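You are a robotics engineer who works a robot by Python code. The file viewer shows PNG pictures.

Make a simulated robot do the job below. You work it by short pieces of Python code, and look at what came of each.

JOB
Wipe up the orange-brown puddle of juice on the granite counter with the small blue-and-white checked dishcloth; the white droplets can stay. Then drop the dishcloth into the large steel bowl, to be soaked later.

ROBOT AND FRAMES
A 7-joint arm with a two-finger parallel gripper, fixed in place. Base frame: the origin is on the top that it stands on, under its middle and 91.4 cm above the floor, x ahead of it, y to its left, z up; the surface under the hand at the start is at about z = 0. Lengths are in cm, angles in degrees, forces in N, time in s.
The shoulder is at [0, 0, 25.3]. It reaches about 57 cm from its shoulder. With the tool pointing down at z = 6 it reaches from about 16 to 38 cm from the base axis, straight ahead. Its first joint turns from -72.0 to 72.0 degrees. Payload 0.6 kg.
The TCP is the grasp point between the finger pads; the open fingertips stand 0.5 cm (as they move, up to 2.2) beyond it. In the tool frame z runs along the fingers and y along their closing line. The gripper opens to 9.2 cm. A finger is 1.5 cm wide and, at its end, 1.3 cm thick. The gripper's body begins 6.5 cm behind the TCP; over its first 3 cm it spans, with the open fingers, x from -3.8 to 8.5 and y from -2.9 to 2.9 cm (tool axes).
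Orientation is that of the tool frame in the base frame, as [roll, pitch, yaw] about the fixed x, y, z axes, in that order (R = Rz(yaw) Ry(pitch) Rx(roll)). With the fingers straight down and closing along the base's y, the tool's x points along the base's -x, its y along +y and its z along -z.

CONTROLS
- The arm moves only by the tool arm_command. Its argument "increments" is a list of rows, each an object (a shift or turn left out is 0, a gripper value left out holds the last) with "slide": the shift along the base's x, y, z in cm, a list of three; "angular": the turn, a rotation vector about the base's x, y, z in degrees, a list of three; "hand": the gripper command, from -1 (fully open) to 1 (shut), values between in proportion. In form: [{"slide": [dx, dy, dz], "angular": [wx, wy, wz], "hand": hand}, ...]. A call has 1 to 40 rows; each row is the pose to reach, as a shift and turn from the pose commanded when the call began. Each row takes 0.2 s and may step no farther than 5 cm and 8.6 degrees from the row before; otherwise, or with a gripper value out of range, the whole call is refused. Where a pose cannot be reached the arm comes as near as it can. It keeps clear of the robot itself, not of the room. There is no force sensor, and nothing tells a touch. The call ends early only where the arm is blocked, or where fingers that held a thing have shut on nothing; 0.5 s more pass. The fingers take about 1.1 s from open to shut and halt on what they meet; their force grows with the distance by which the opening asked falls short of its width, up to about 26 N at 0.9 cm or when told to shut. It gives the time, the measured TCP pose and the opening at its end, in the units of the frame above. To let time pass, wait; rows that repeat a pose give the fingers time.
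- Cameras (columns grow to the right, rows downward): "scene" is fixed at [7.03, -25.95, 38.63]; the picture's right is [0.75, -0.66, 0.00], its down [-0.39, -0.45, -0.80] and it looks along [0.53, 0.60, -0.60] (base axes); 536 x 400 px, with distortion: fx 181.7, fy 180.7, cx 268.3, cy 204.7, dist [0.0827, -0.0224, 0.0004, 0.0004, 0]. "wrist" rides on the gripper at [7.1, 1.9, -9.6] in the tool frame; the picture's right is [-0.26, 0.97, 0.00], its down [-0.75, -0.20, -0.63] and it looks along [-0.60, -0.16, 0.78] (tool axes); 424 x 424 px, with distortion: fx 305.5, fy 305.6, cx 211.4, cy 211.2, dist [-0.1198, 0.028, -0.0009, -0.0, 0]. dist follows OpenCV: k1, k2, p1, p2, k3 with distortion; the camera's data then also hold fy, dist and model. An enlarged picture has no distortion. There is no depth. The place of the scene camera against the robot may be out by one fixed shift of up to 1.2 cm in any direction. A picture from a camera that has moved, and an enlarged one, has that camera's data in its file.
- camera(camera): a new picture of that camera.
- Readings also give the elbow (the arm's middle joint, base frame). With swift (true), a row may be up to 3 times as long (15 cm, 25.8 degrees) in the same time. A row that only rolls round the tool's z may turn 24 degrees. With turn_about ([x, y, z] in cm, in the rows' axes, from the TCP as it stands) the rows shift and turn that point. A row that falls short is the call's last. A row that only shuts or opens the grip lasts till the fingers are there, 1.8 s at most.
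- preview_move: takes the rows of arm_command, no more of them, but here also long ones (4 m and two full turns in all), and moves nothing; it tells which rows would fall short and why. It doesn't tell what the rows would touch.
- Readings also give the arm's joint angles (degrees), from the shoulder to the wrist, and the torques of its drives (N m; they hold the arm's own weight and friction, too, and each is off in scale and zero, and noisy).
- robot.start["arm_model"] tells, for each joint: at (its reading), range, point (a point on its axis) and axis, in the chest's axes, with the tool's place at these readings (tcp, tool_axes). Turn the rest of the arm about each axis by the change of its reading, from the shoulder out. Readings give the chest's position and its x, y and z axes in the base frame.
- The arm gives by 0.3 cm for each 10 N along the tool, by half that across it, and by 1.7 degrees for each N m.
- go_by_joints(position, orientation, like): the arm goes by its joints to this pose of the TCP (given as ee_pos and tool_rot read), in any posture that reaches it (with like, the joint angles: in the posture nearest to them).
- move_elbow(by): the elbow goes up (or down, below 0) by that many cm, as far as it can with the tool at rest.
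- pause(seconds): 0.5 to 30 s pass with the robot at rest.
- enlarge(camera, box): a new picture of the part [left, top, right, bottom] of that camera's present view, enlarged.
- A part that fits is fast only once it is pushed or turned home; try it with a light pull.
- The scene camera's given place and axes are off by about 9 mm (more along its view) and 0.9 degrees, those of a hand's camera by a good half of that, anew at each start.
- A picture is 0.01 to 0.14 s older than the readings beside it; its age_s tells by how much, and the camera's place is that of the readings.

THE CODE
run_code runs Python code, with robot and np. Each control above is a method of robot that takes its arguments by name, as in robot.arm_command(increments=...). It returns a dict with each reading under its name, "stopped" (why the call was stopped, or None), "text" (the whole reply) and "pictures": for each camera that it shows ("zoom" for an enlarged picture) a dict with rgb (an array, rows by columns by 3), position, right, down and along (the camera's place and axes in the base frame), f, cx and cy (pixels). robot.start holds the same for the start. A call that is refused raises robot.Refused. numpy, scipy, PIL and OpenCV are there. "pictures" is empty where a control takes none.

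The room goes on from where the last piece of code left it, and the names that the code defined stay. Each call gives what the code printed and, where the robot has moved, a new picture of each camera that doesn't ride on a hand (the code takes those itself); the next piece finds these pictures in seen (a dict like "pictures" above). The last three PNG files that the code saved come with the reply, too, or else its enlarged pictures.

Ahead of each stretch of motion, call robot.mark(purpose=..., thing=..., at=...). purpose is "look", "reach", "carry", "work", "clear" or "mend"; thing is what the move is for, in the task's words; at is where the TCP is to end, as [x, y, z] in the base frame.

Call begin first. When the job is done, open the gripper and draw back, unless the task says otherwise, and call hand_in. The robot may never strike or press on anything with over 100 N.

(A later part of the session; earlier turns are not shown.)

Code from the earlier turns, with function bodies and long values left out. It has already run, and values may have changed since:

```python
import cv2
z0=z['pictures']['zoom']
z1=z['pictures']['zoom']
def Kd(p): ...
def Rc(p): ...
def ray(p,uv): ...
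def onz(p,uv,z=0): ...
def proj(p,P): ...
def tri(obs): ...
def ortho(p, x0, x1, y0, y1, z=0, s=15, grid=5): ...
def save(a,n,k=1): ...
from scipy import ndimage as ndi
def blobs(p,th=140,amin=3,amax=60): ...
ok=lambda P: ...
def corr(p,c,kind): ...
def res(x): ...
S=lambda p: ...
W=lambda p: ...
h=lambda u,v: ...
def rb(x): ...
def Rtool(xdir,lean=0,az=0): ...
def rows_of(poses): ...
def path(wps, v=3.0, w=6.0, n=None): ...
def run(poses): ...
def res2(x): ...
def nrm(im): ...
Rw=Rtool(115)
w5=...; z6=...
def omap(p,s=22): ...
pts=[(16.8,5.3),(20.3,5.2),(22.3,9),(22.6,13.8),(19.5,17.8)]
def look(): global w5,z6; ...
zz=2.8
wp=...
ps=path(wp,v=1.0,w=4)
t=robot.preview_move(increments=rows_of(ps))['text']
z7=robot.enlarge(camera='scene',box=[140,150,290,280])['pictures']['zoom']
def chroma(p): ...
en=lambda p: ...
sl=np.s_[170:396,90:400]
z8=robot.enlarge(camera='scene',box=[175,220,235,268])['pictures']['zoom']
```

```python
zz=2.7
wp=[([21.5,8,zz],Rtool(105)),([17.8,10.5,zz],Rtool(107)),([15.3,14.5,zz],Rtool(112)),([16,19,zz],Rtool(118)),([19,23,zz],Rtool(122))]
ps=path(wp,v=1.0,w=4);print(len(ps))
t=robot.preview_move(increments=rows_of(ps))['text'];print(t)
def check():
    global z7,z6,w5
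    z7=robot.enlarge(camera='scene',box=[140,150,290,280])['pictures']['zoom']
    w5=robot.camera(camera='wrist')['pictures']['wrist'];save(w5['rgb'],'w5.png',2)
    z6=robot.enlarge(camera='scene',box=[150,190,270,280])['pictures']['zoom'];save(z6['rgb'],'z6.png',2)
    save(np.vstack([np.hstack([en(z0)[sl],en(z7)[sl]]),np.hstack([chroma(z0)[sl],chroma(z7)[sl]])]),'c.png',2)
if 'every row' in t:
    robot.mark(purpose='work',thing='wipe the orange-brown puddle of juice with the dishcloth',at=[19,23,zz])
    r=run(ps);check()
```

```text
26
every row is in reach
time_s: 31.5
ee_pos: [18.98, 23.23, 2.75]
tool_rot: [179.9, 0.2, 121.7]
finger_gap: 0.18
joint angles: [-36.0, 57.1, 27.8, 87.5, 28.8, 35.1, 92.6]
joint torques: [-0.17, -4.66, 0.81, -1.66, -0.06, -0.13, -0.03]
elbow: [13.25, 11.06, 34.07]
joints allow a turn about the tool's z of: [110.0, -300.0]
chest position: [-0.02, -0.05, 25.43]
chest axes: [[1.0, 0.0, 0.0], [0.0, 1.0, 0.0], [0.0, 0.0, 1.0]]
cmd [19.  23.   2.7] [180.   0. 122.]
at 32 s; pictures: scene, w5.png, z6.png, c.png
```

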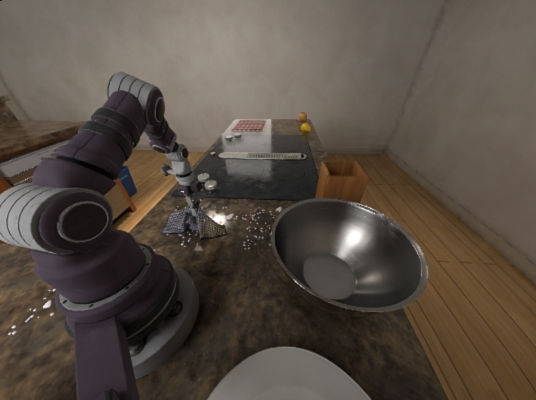

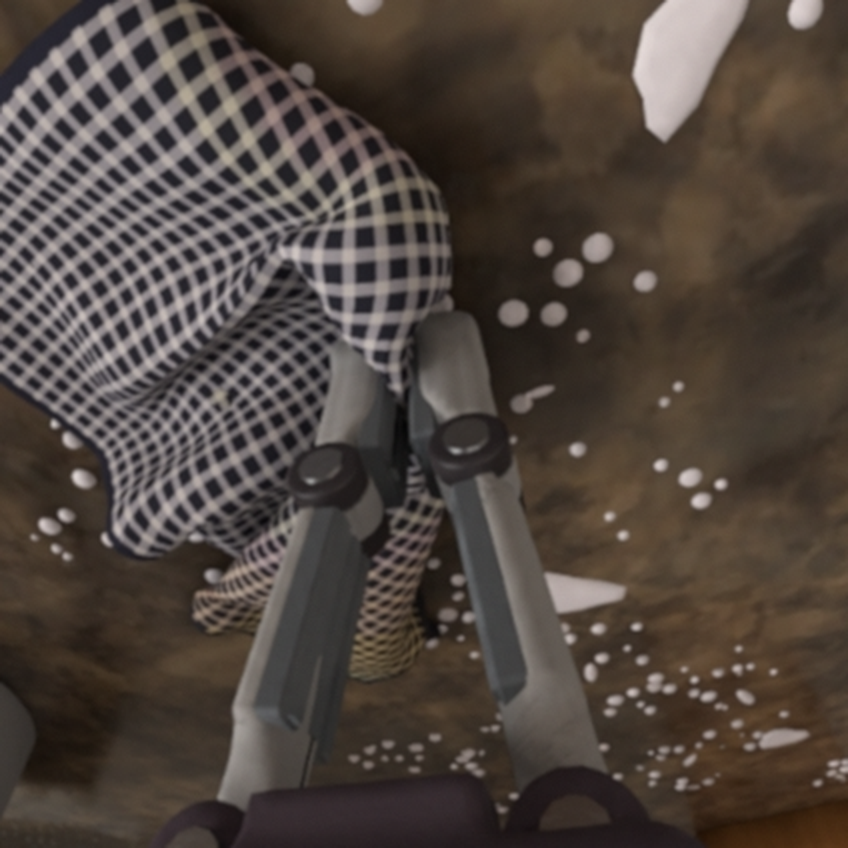

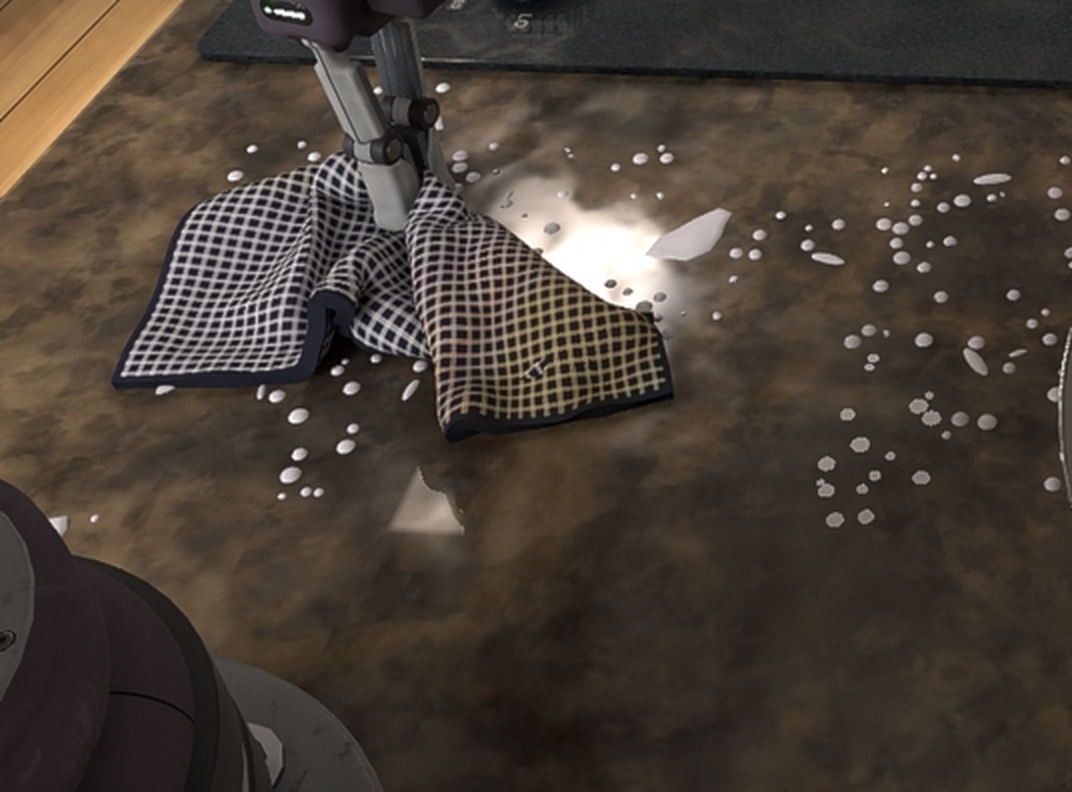

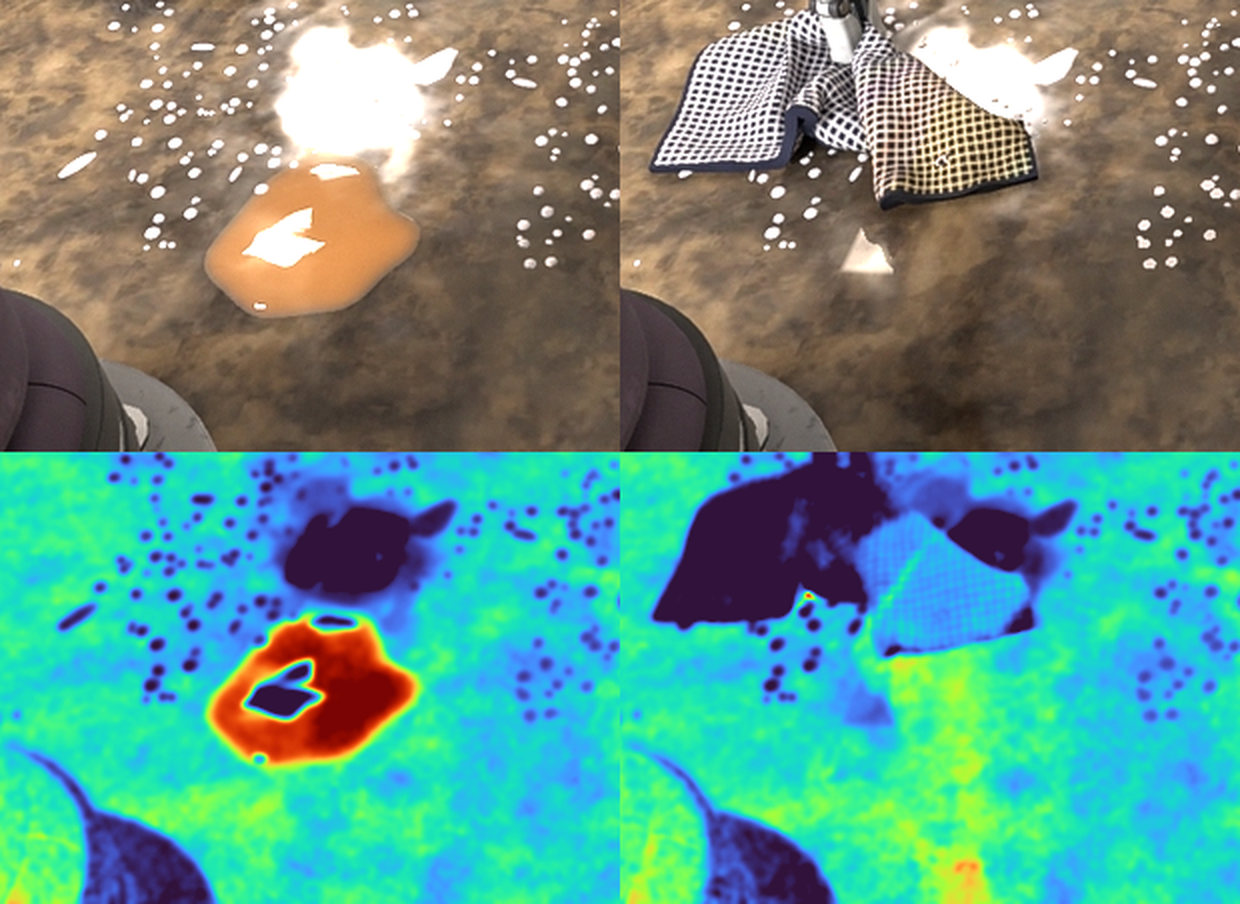

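```python
wp=[([19.3,20.5,10],Rtool(122)),([21.5,15,21],Rtool(118,2,25)),([27,3,30],Rtool(105,8,5))]
ps=path(wp,v=2.4,w=5);print(len(ps))
t=robot.preview_move(increments=rows_of(ps+[([30.5,-8,31],Rtool(92,15,-15)),([32.3,-17.5,28],Rtool(80,18,-29)),([32.5,-18.2,17],Rtool(75,12,-29))]))['text'];print(t)
if 'every row' in t:
    robot.mark(purpose='carry',thing='dishcloth, to the large steel bowl',at=[32.5,-18.2,17])
    r=run(ps);check()
```

```text
18
every row is in reach
time_s: 35.6
ee_pos: [27.08, 3.14, 30.16]
tool_rot: [171.7, 1.4, 105.0]
finger_gap: 0.18
joint angles: [-14.2, 13.0, -3.9, 68.4, 25.0, 90.3, 60.6]
joint torques: [-0.31, -4.13, -0.34, -2.01, 0.07, -0.18, 0.08]
elbow: [6.4, 1.64, 43.15]
joints allow a turn about the tool's z of: [170.0, -330.0]
chest position: [-0.02, -0.05, 25.43]
chest axes: [[1.0, 0.0, 0.0], [0.0, 1.0, 0.0], [0.0, 0.0, 1.0]]
cmd [27.  3. 30.] [172.1   1.4 104.9]
at 36 s; pictures: scene, w5.png, z6.png, c.png
```

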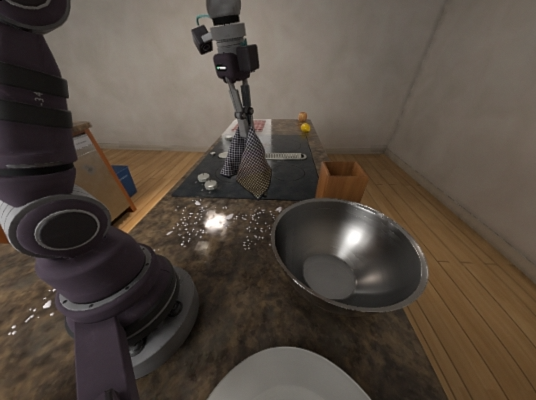

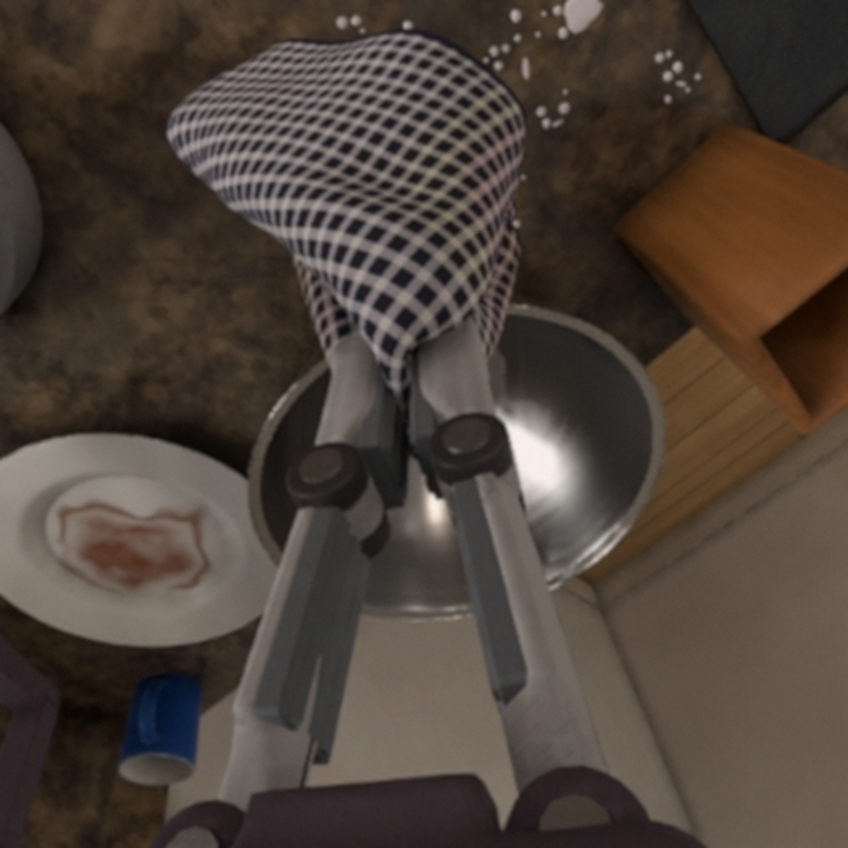

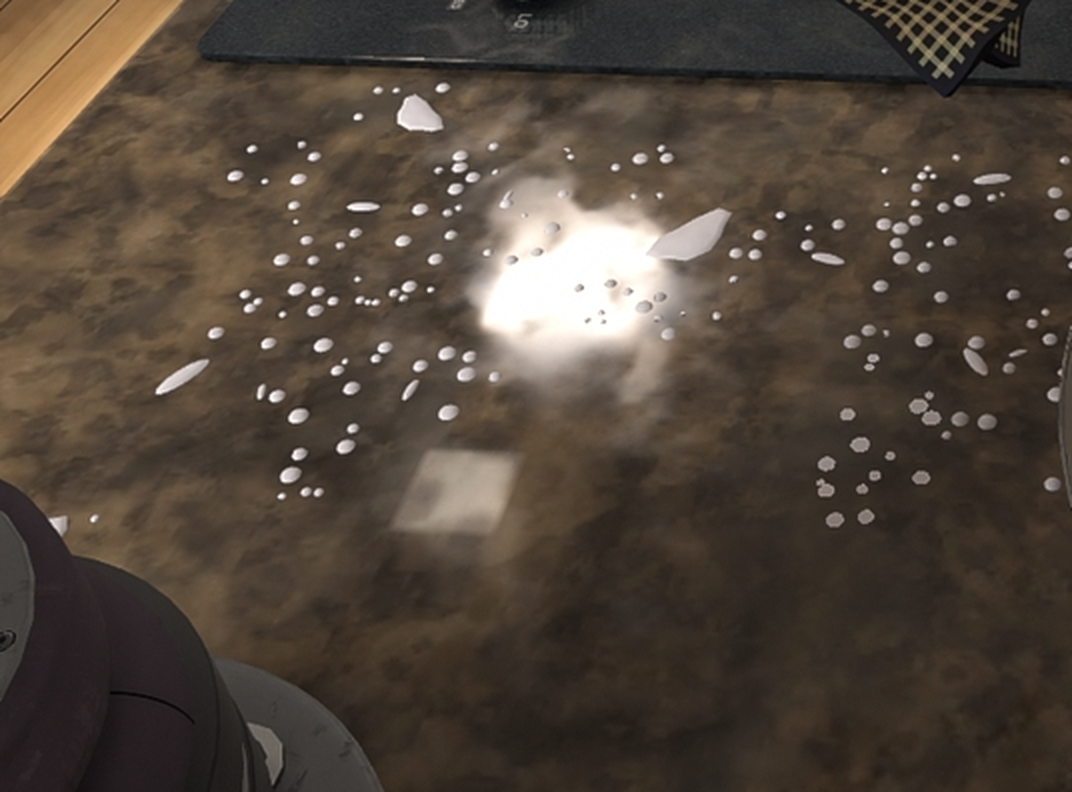

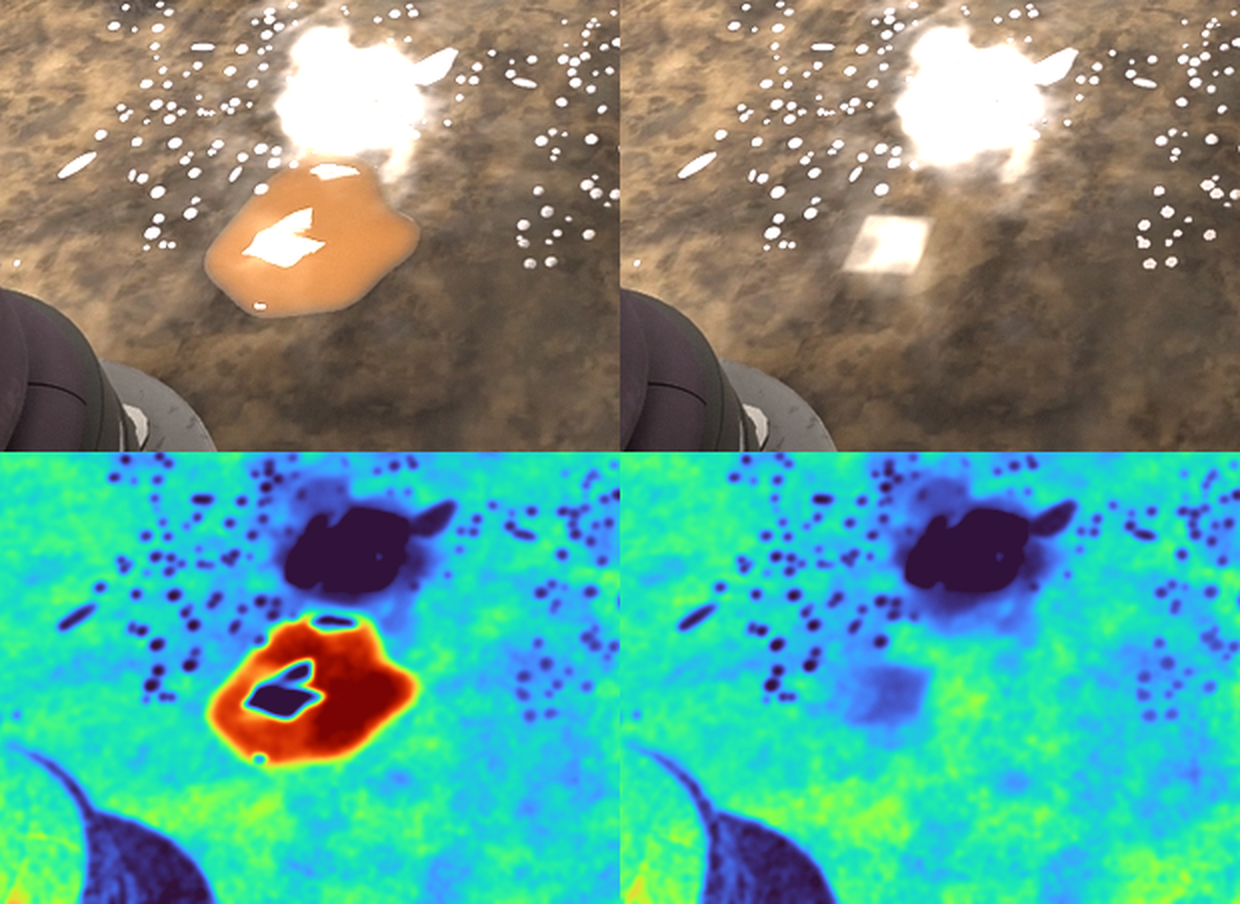

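```python
acc=np.mean([robot.enlarge(camera='scene',box=[140,150,290,280])['pictures']['zoom']['rgb'].astype(float) for _ in range(3)],0)
a=ndi.gaussian_filter(z0['rgb'].astype(float),(1,1,0));b=ndi.gaussian_filter(acc,(1,1,0))
g=np.median((b+1)/(a+1),axis=(0,1));print(g)
save(np.clip(128+8*(b/g-a),0,255).astype(np.uint8),'d.png',2)
z8=robot.enlarge(camera='scene',box=[178,212,242,266])['pictures']['zoom'];save((255*(z8['rgb']/255.)**.7).astype(np.uint8),'z8.png',2)
z9=robot.enlarge(camera='scene',box=[190,90,330,215])['pictures']['zoom'];save(z9['rgb'],'z9.png',2)
for z in (14,16,18,20):print(onz(S(z6),h(947,95),z).round(1))
```

```text
[0.9788036  0.97819514 0.97744883]
[27.2  0.6 14. ]
[25.5 -1.6 16. ]
[23.9 -3.8 18. ]
[22.2 -6.  20. ]
at 37 s; pictures: d.png, z8.png, z9.png
```

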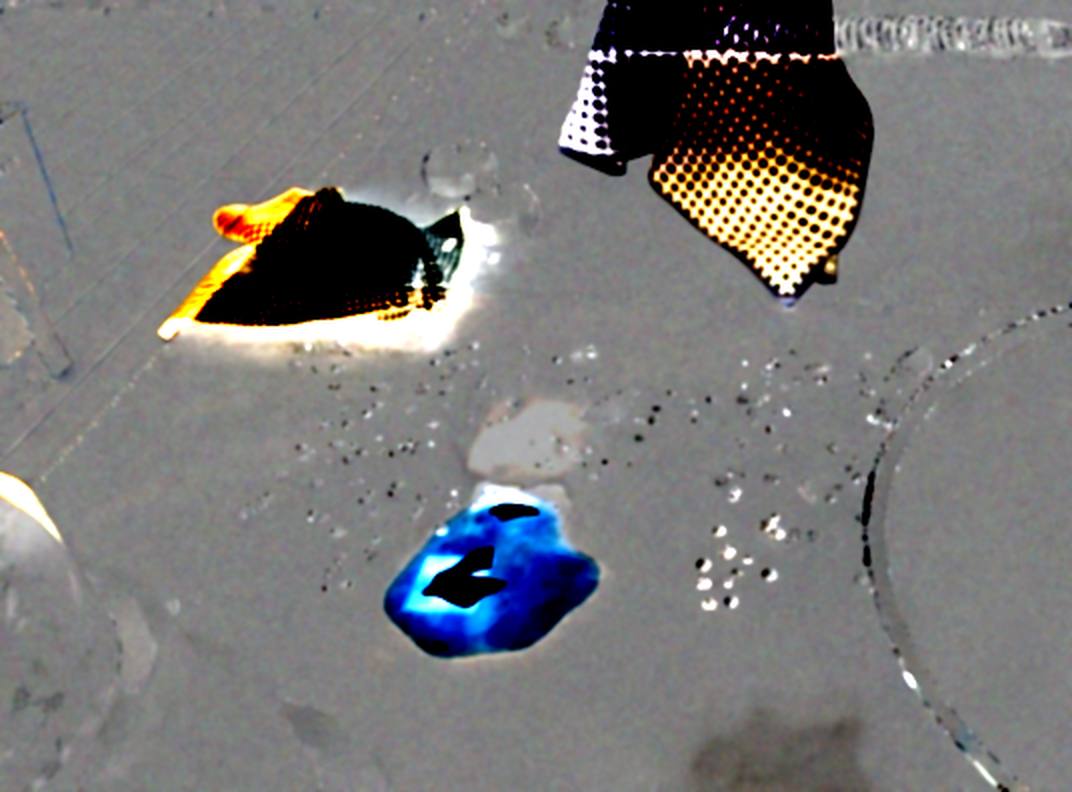

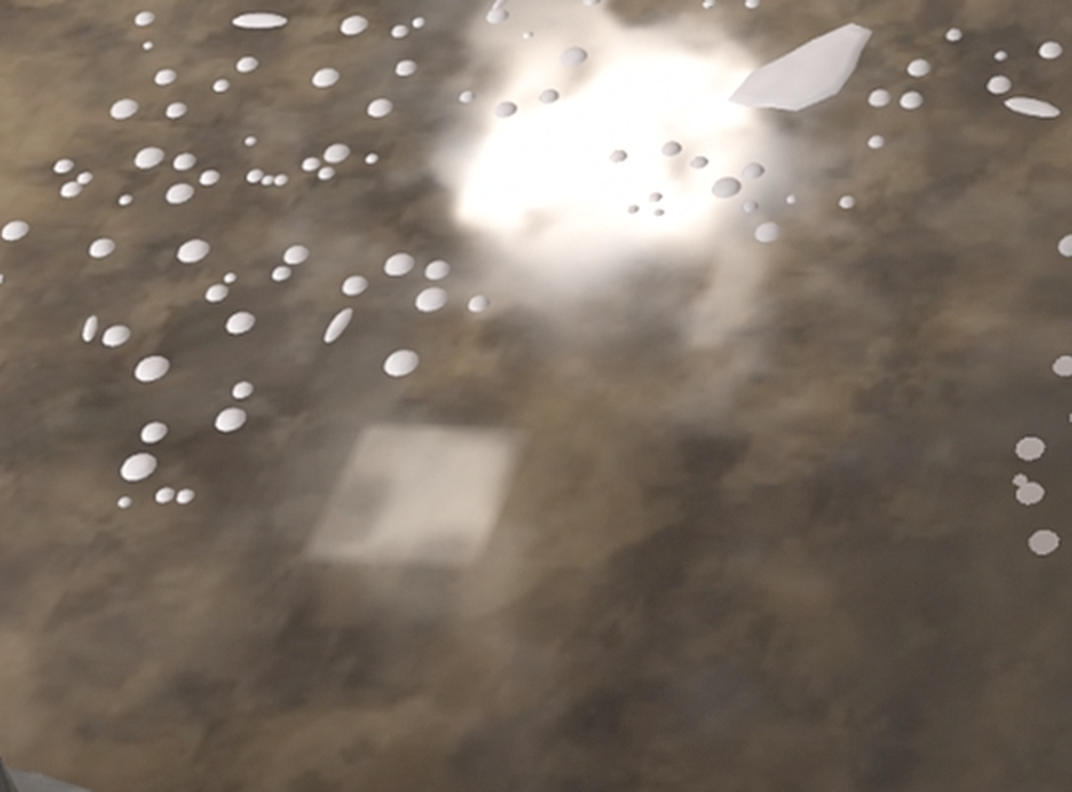

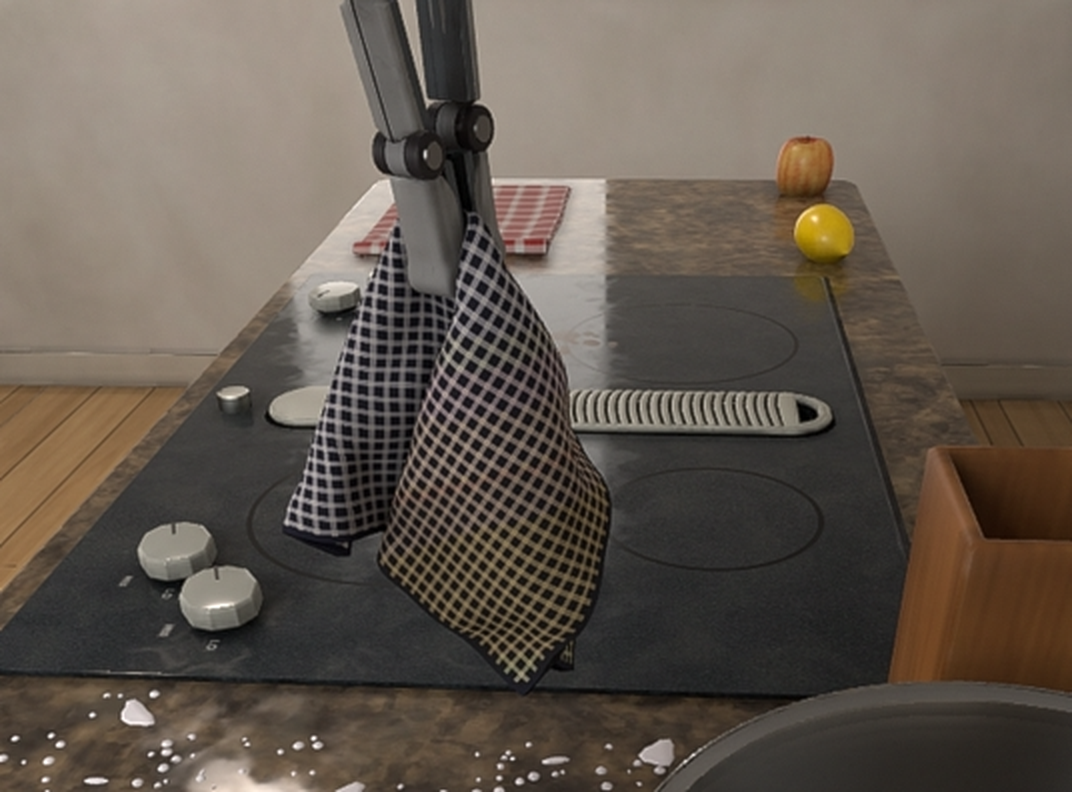

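```python
Rb=Rtool(78,11,-29);B=[32.4,-17.8,15.5]
ps=path([([30.3,-7,31],Rtool(93,14,-13)),([32.2,-16.3,27.5],Rtool(82,15,-27)),(B,Rb)],v=2.2,w=5);print(len(ps))
t=robot.preview_move(increments=rows_of(ps))['text'];print(t)
if 'every row' in t:
    robot.mark(purpose='carry',thing='dishcloth, into the large steel bowl',at=B)
    r=run(ps)
    save(robot.camera(camera='wrist')['pictures']['wrist']['rgb'],'w5.png',2)
    save(robot.enlarge(camera='scene',box=[255,160,440,320])['pictures']['zoom']['rgb'],'z6.png',2)
```

```text
18
every row is in reach
time_s: 41.0
ee_pos: [32.43, -17.63, 15.58]
tool_rot: [169.1, 3.2, 78.0]
finger_gap: 0.18
joint angles: [34.3, 44.2, 16.7, 64.5, 24.7, 58.6, 55.8]
joint torques: [0.39, -5.41, 0.37, -2.17, -0.1, -0.18, 0.01]
elbow: [12.36, -7.94, 37.34]
joints allow a turn about the tool's z of: [160.0, -310.0]
chest position: [-0.02, -0.05, 25.43]
chest axes: [[1.0, 0.0, 0.0], [0.0, 1.0, 0.0], [0.0, 0.0, 1.0]]
cmd [ 32.4 -17.8  15.5] [169.5   3.2  77.7]
at 41 s; pictures: scene, w5.png, z6.png
```

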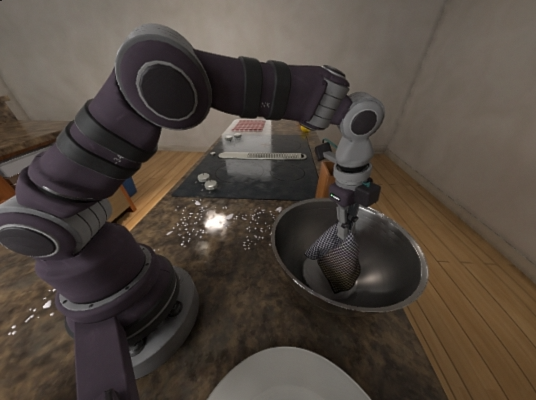

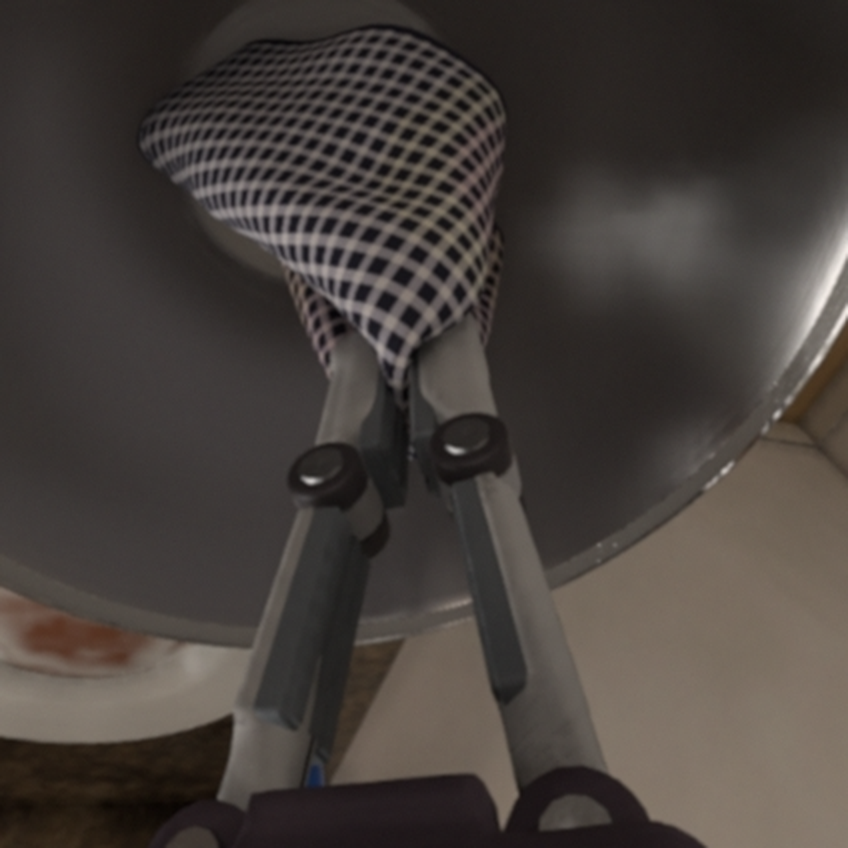

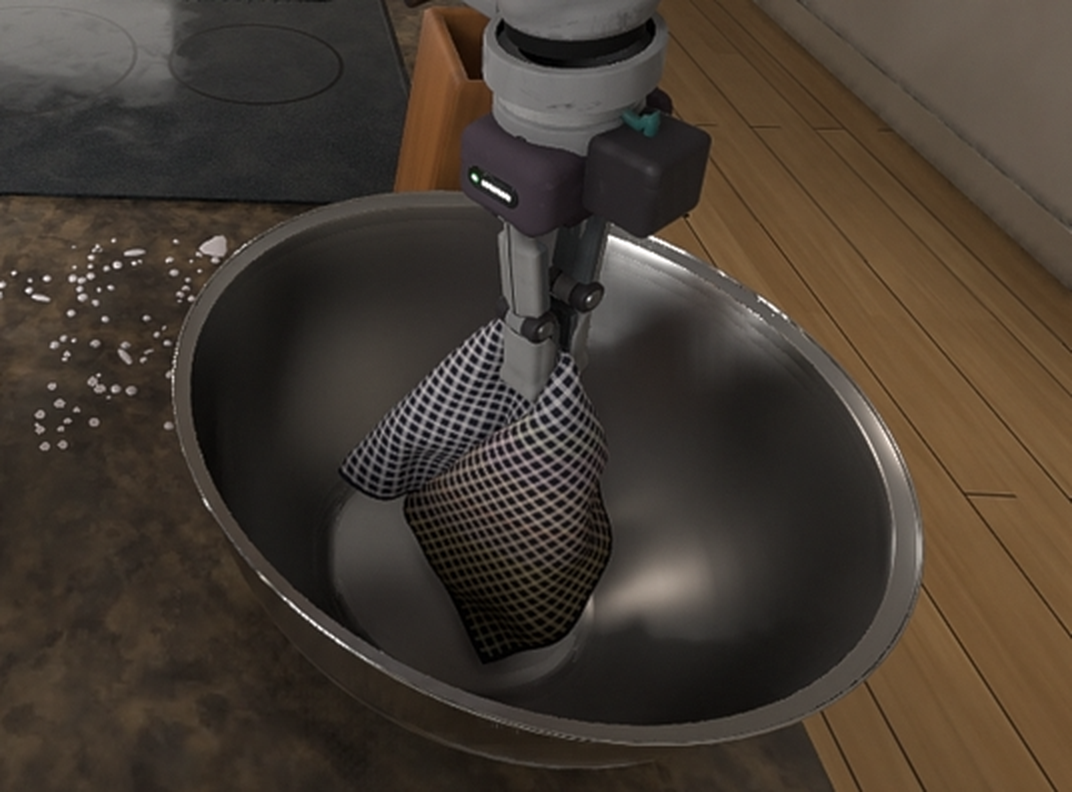

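```python
E=[27,-10,30]
ps=[(B,Rb,-1.0)]+[(p,R,-1.0) for p,R in path([([31,-16.3,22.5],Rb),(E,Rtool(85,8,-22))],v=2.6)]
t=robot.preview_move(increments=rows_of(ps))['text'];print(t)
if 'every row' in t:
    robot.mark(purpose='clear',thing='dishcloth, dropped into the large steel bowl',at=E)
    r=run(ps)
    save(robot.enlarge(camera='scene',box=[255,160,440,320])['pictures']['zoom']['rgb'],'z6.png',2)
    z7=robot.enlarge(camera='scene',box=[140,150,290,280])['pictures']['zoom']
    save(np.hstack([z0['rgb'],z7['rgb']]),'c.png',1.4)
    z9=robot.enlarge(camera='scene',box=[130,100,450,340])['pictures']['zoom']
    save(np.hstack([z1['rgb'],z9['rgb']]),'c2.png',1.4)
```

```text
every row is in reach
time_s: 45.2
ee_pos: [26.95, -9.78, 30.17]
tool_rot: [172.0, 2.7, 84.9]
finger_gap: 9.17
joint angles: [10.7, 19.0, -6.8, 60.3, 26.0, 92.8, 52.1]
joint torques: [0.09, -4.26, -0.16, -1.99, -0.03, -0.01, -0.03]
elbow: [7.84, -1.86, 42.64]
joints allow a turn about the tool's z of: [160.0, -310.0]
chest position: [-0.02, -0.05, 25.43]
chest axes: [[1.0, 0.0, 0.0], [0.0, 1.0, 0.0], [0.0, 0.0, 1.0]]
cmd [ 27. -10.  30.] [172.3   2.3  84.8]
at 45 s; pictures: scene, z6.png, c.png, c2.png
```

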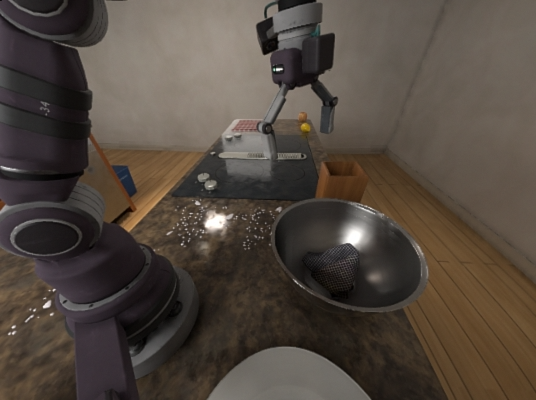

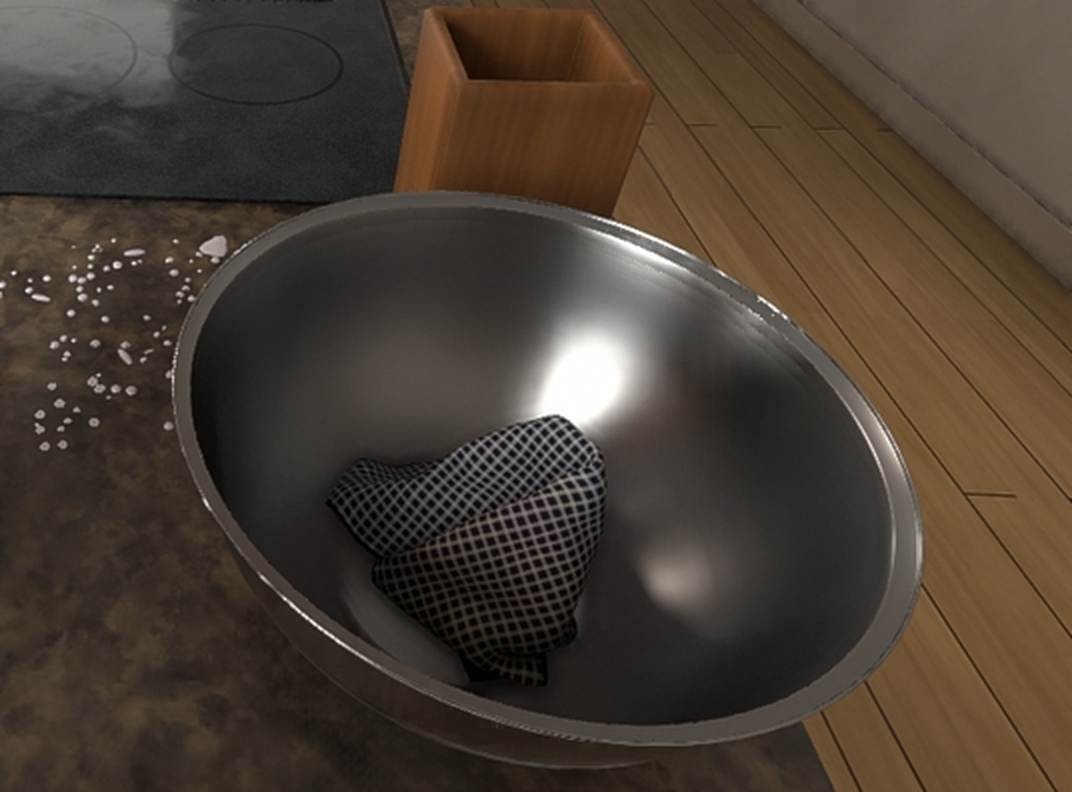

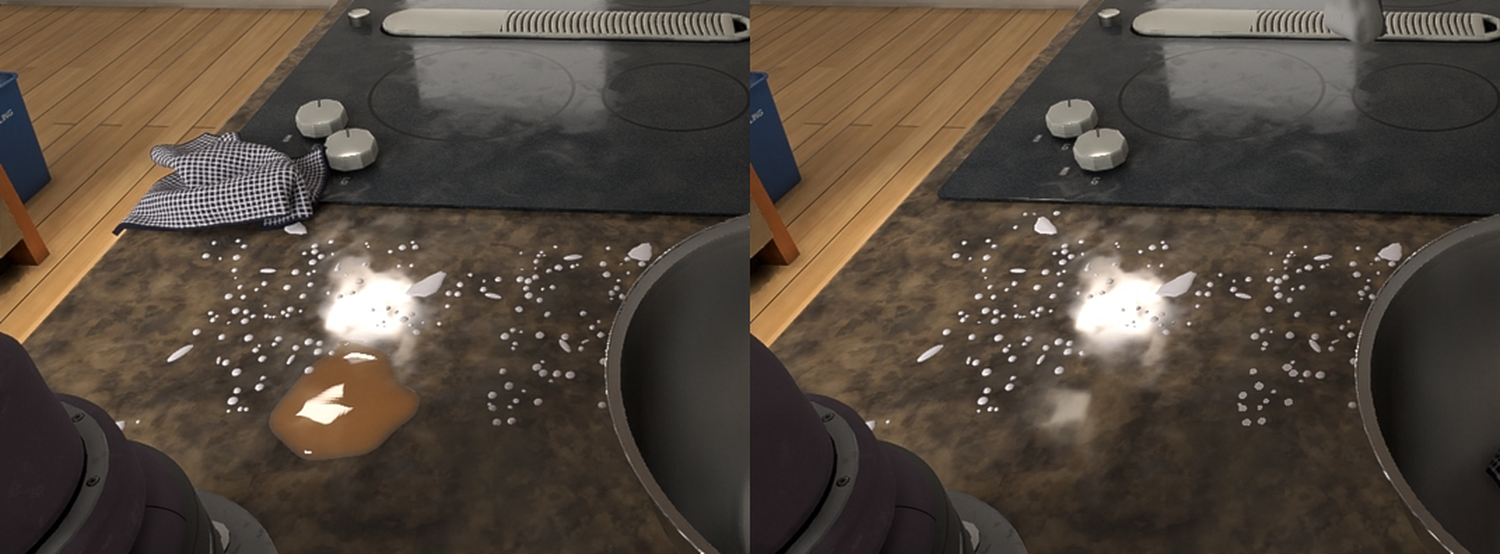

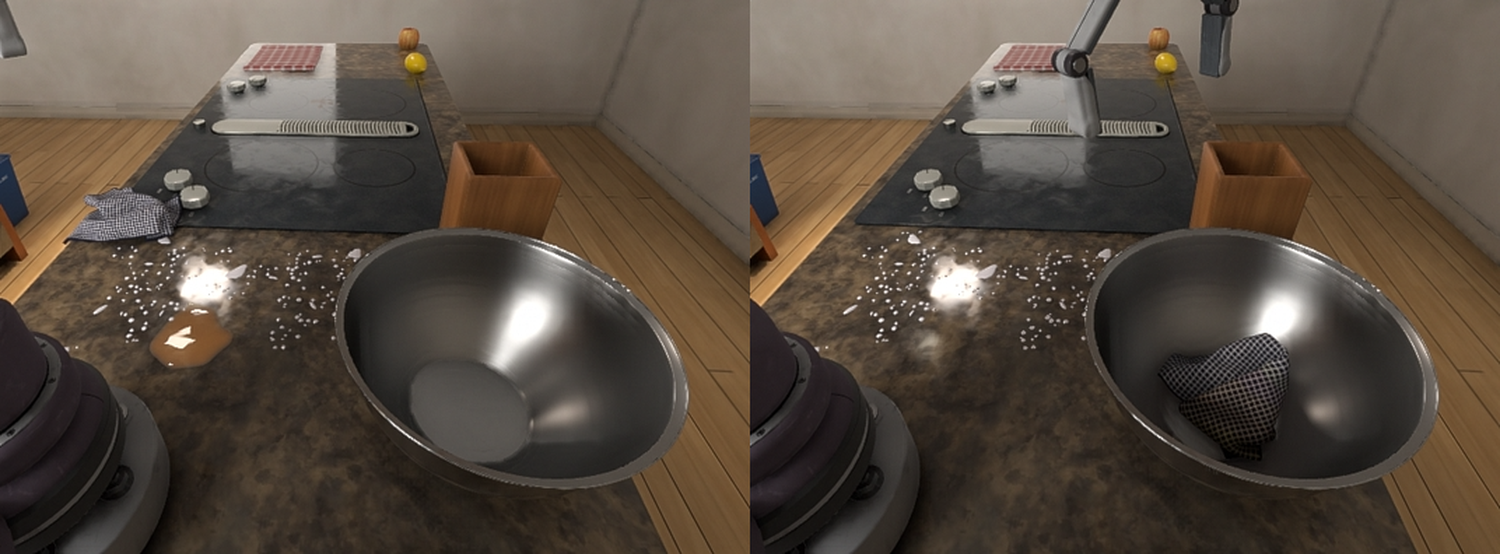

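Request:
hand_in()

```text
Handed in.
```

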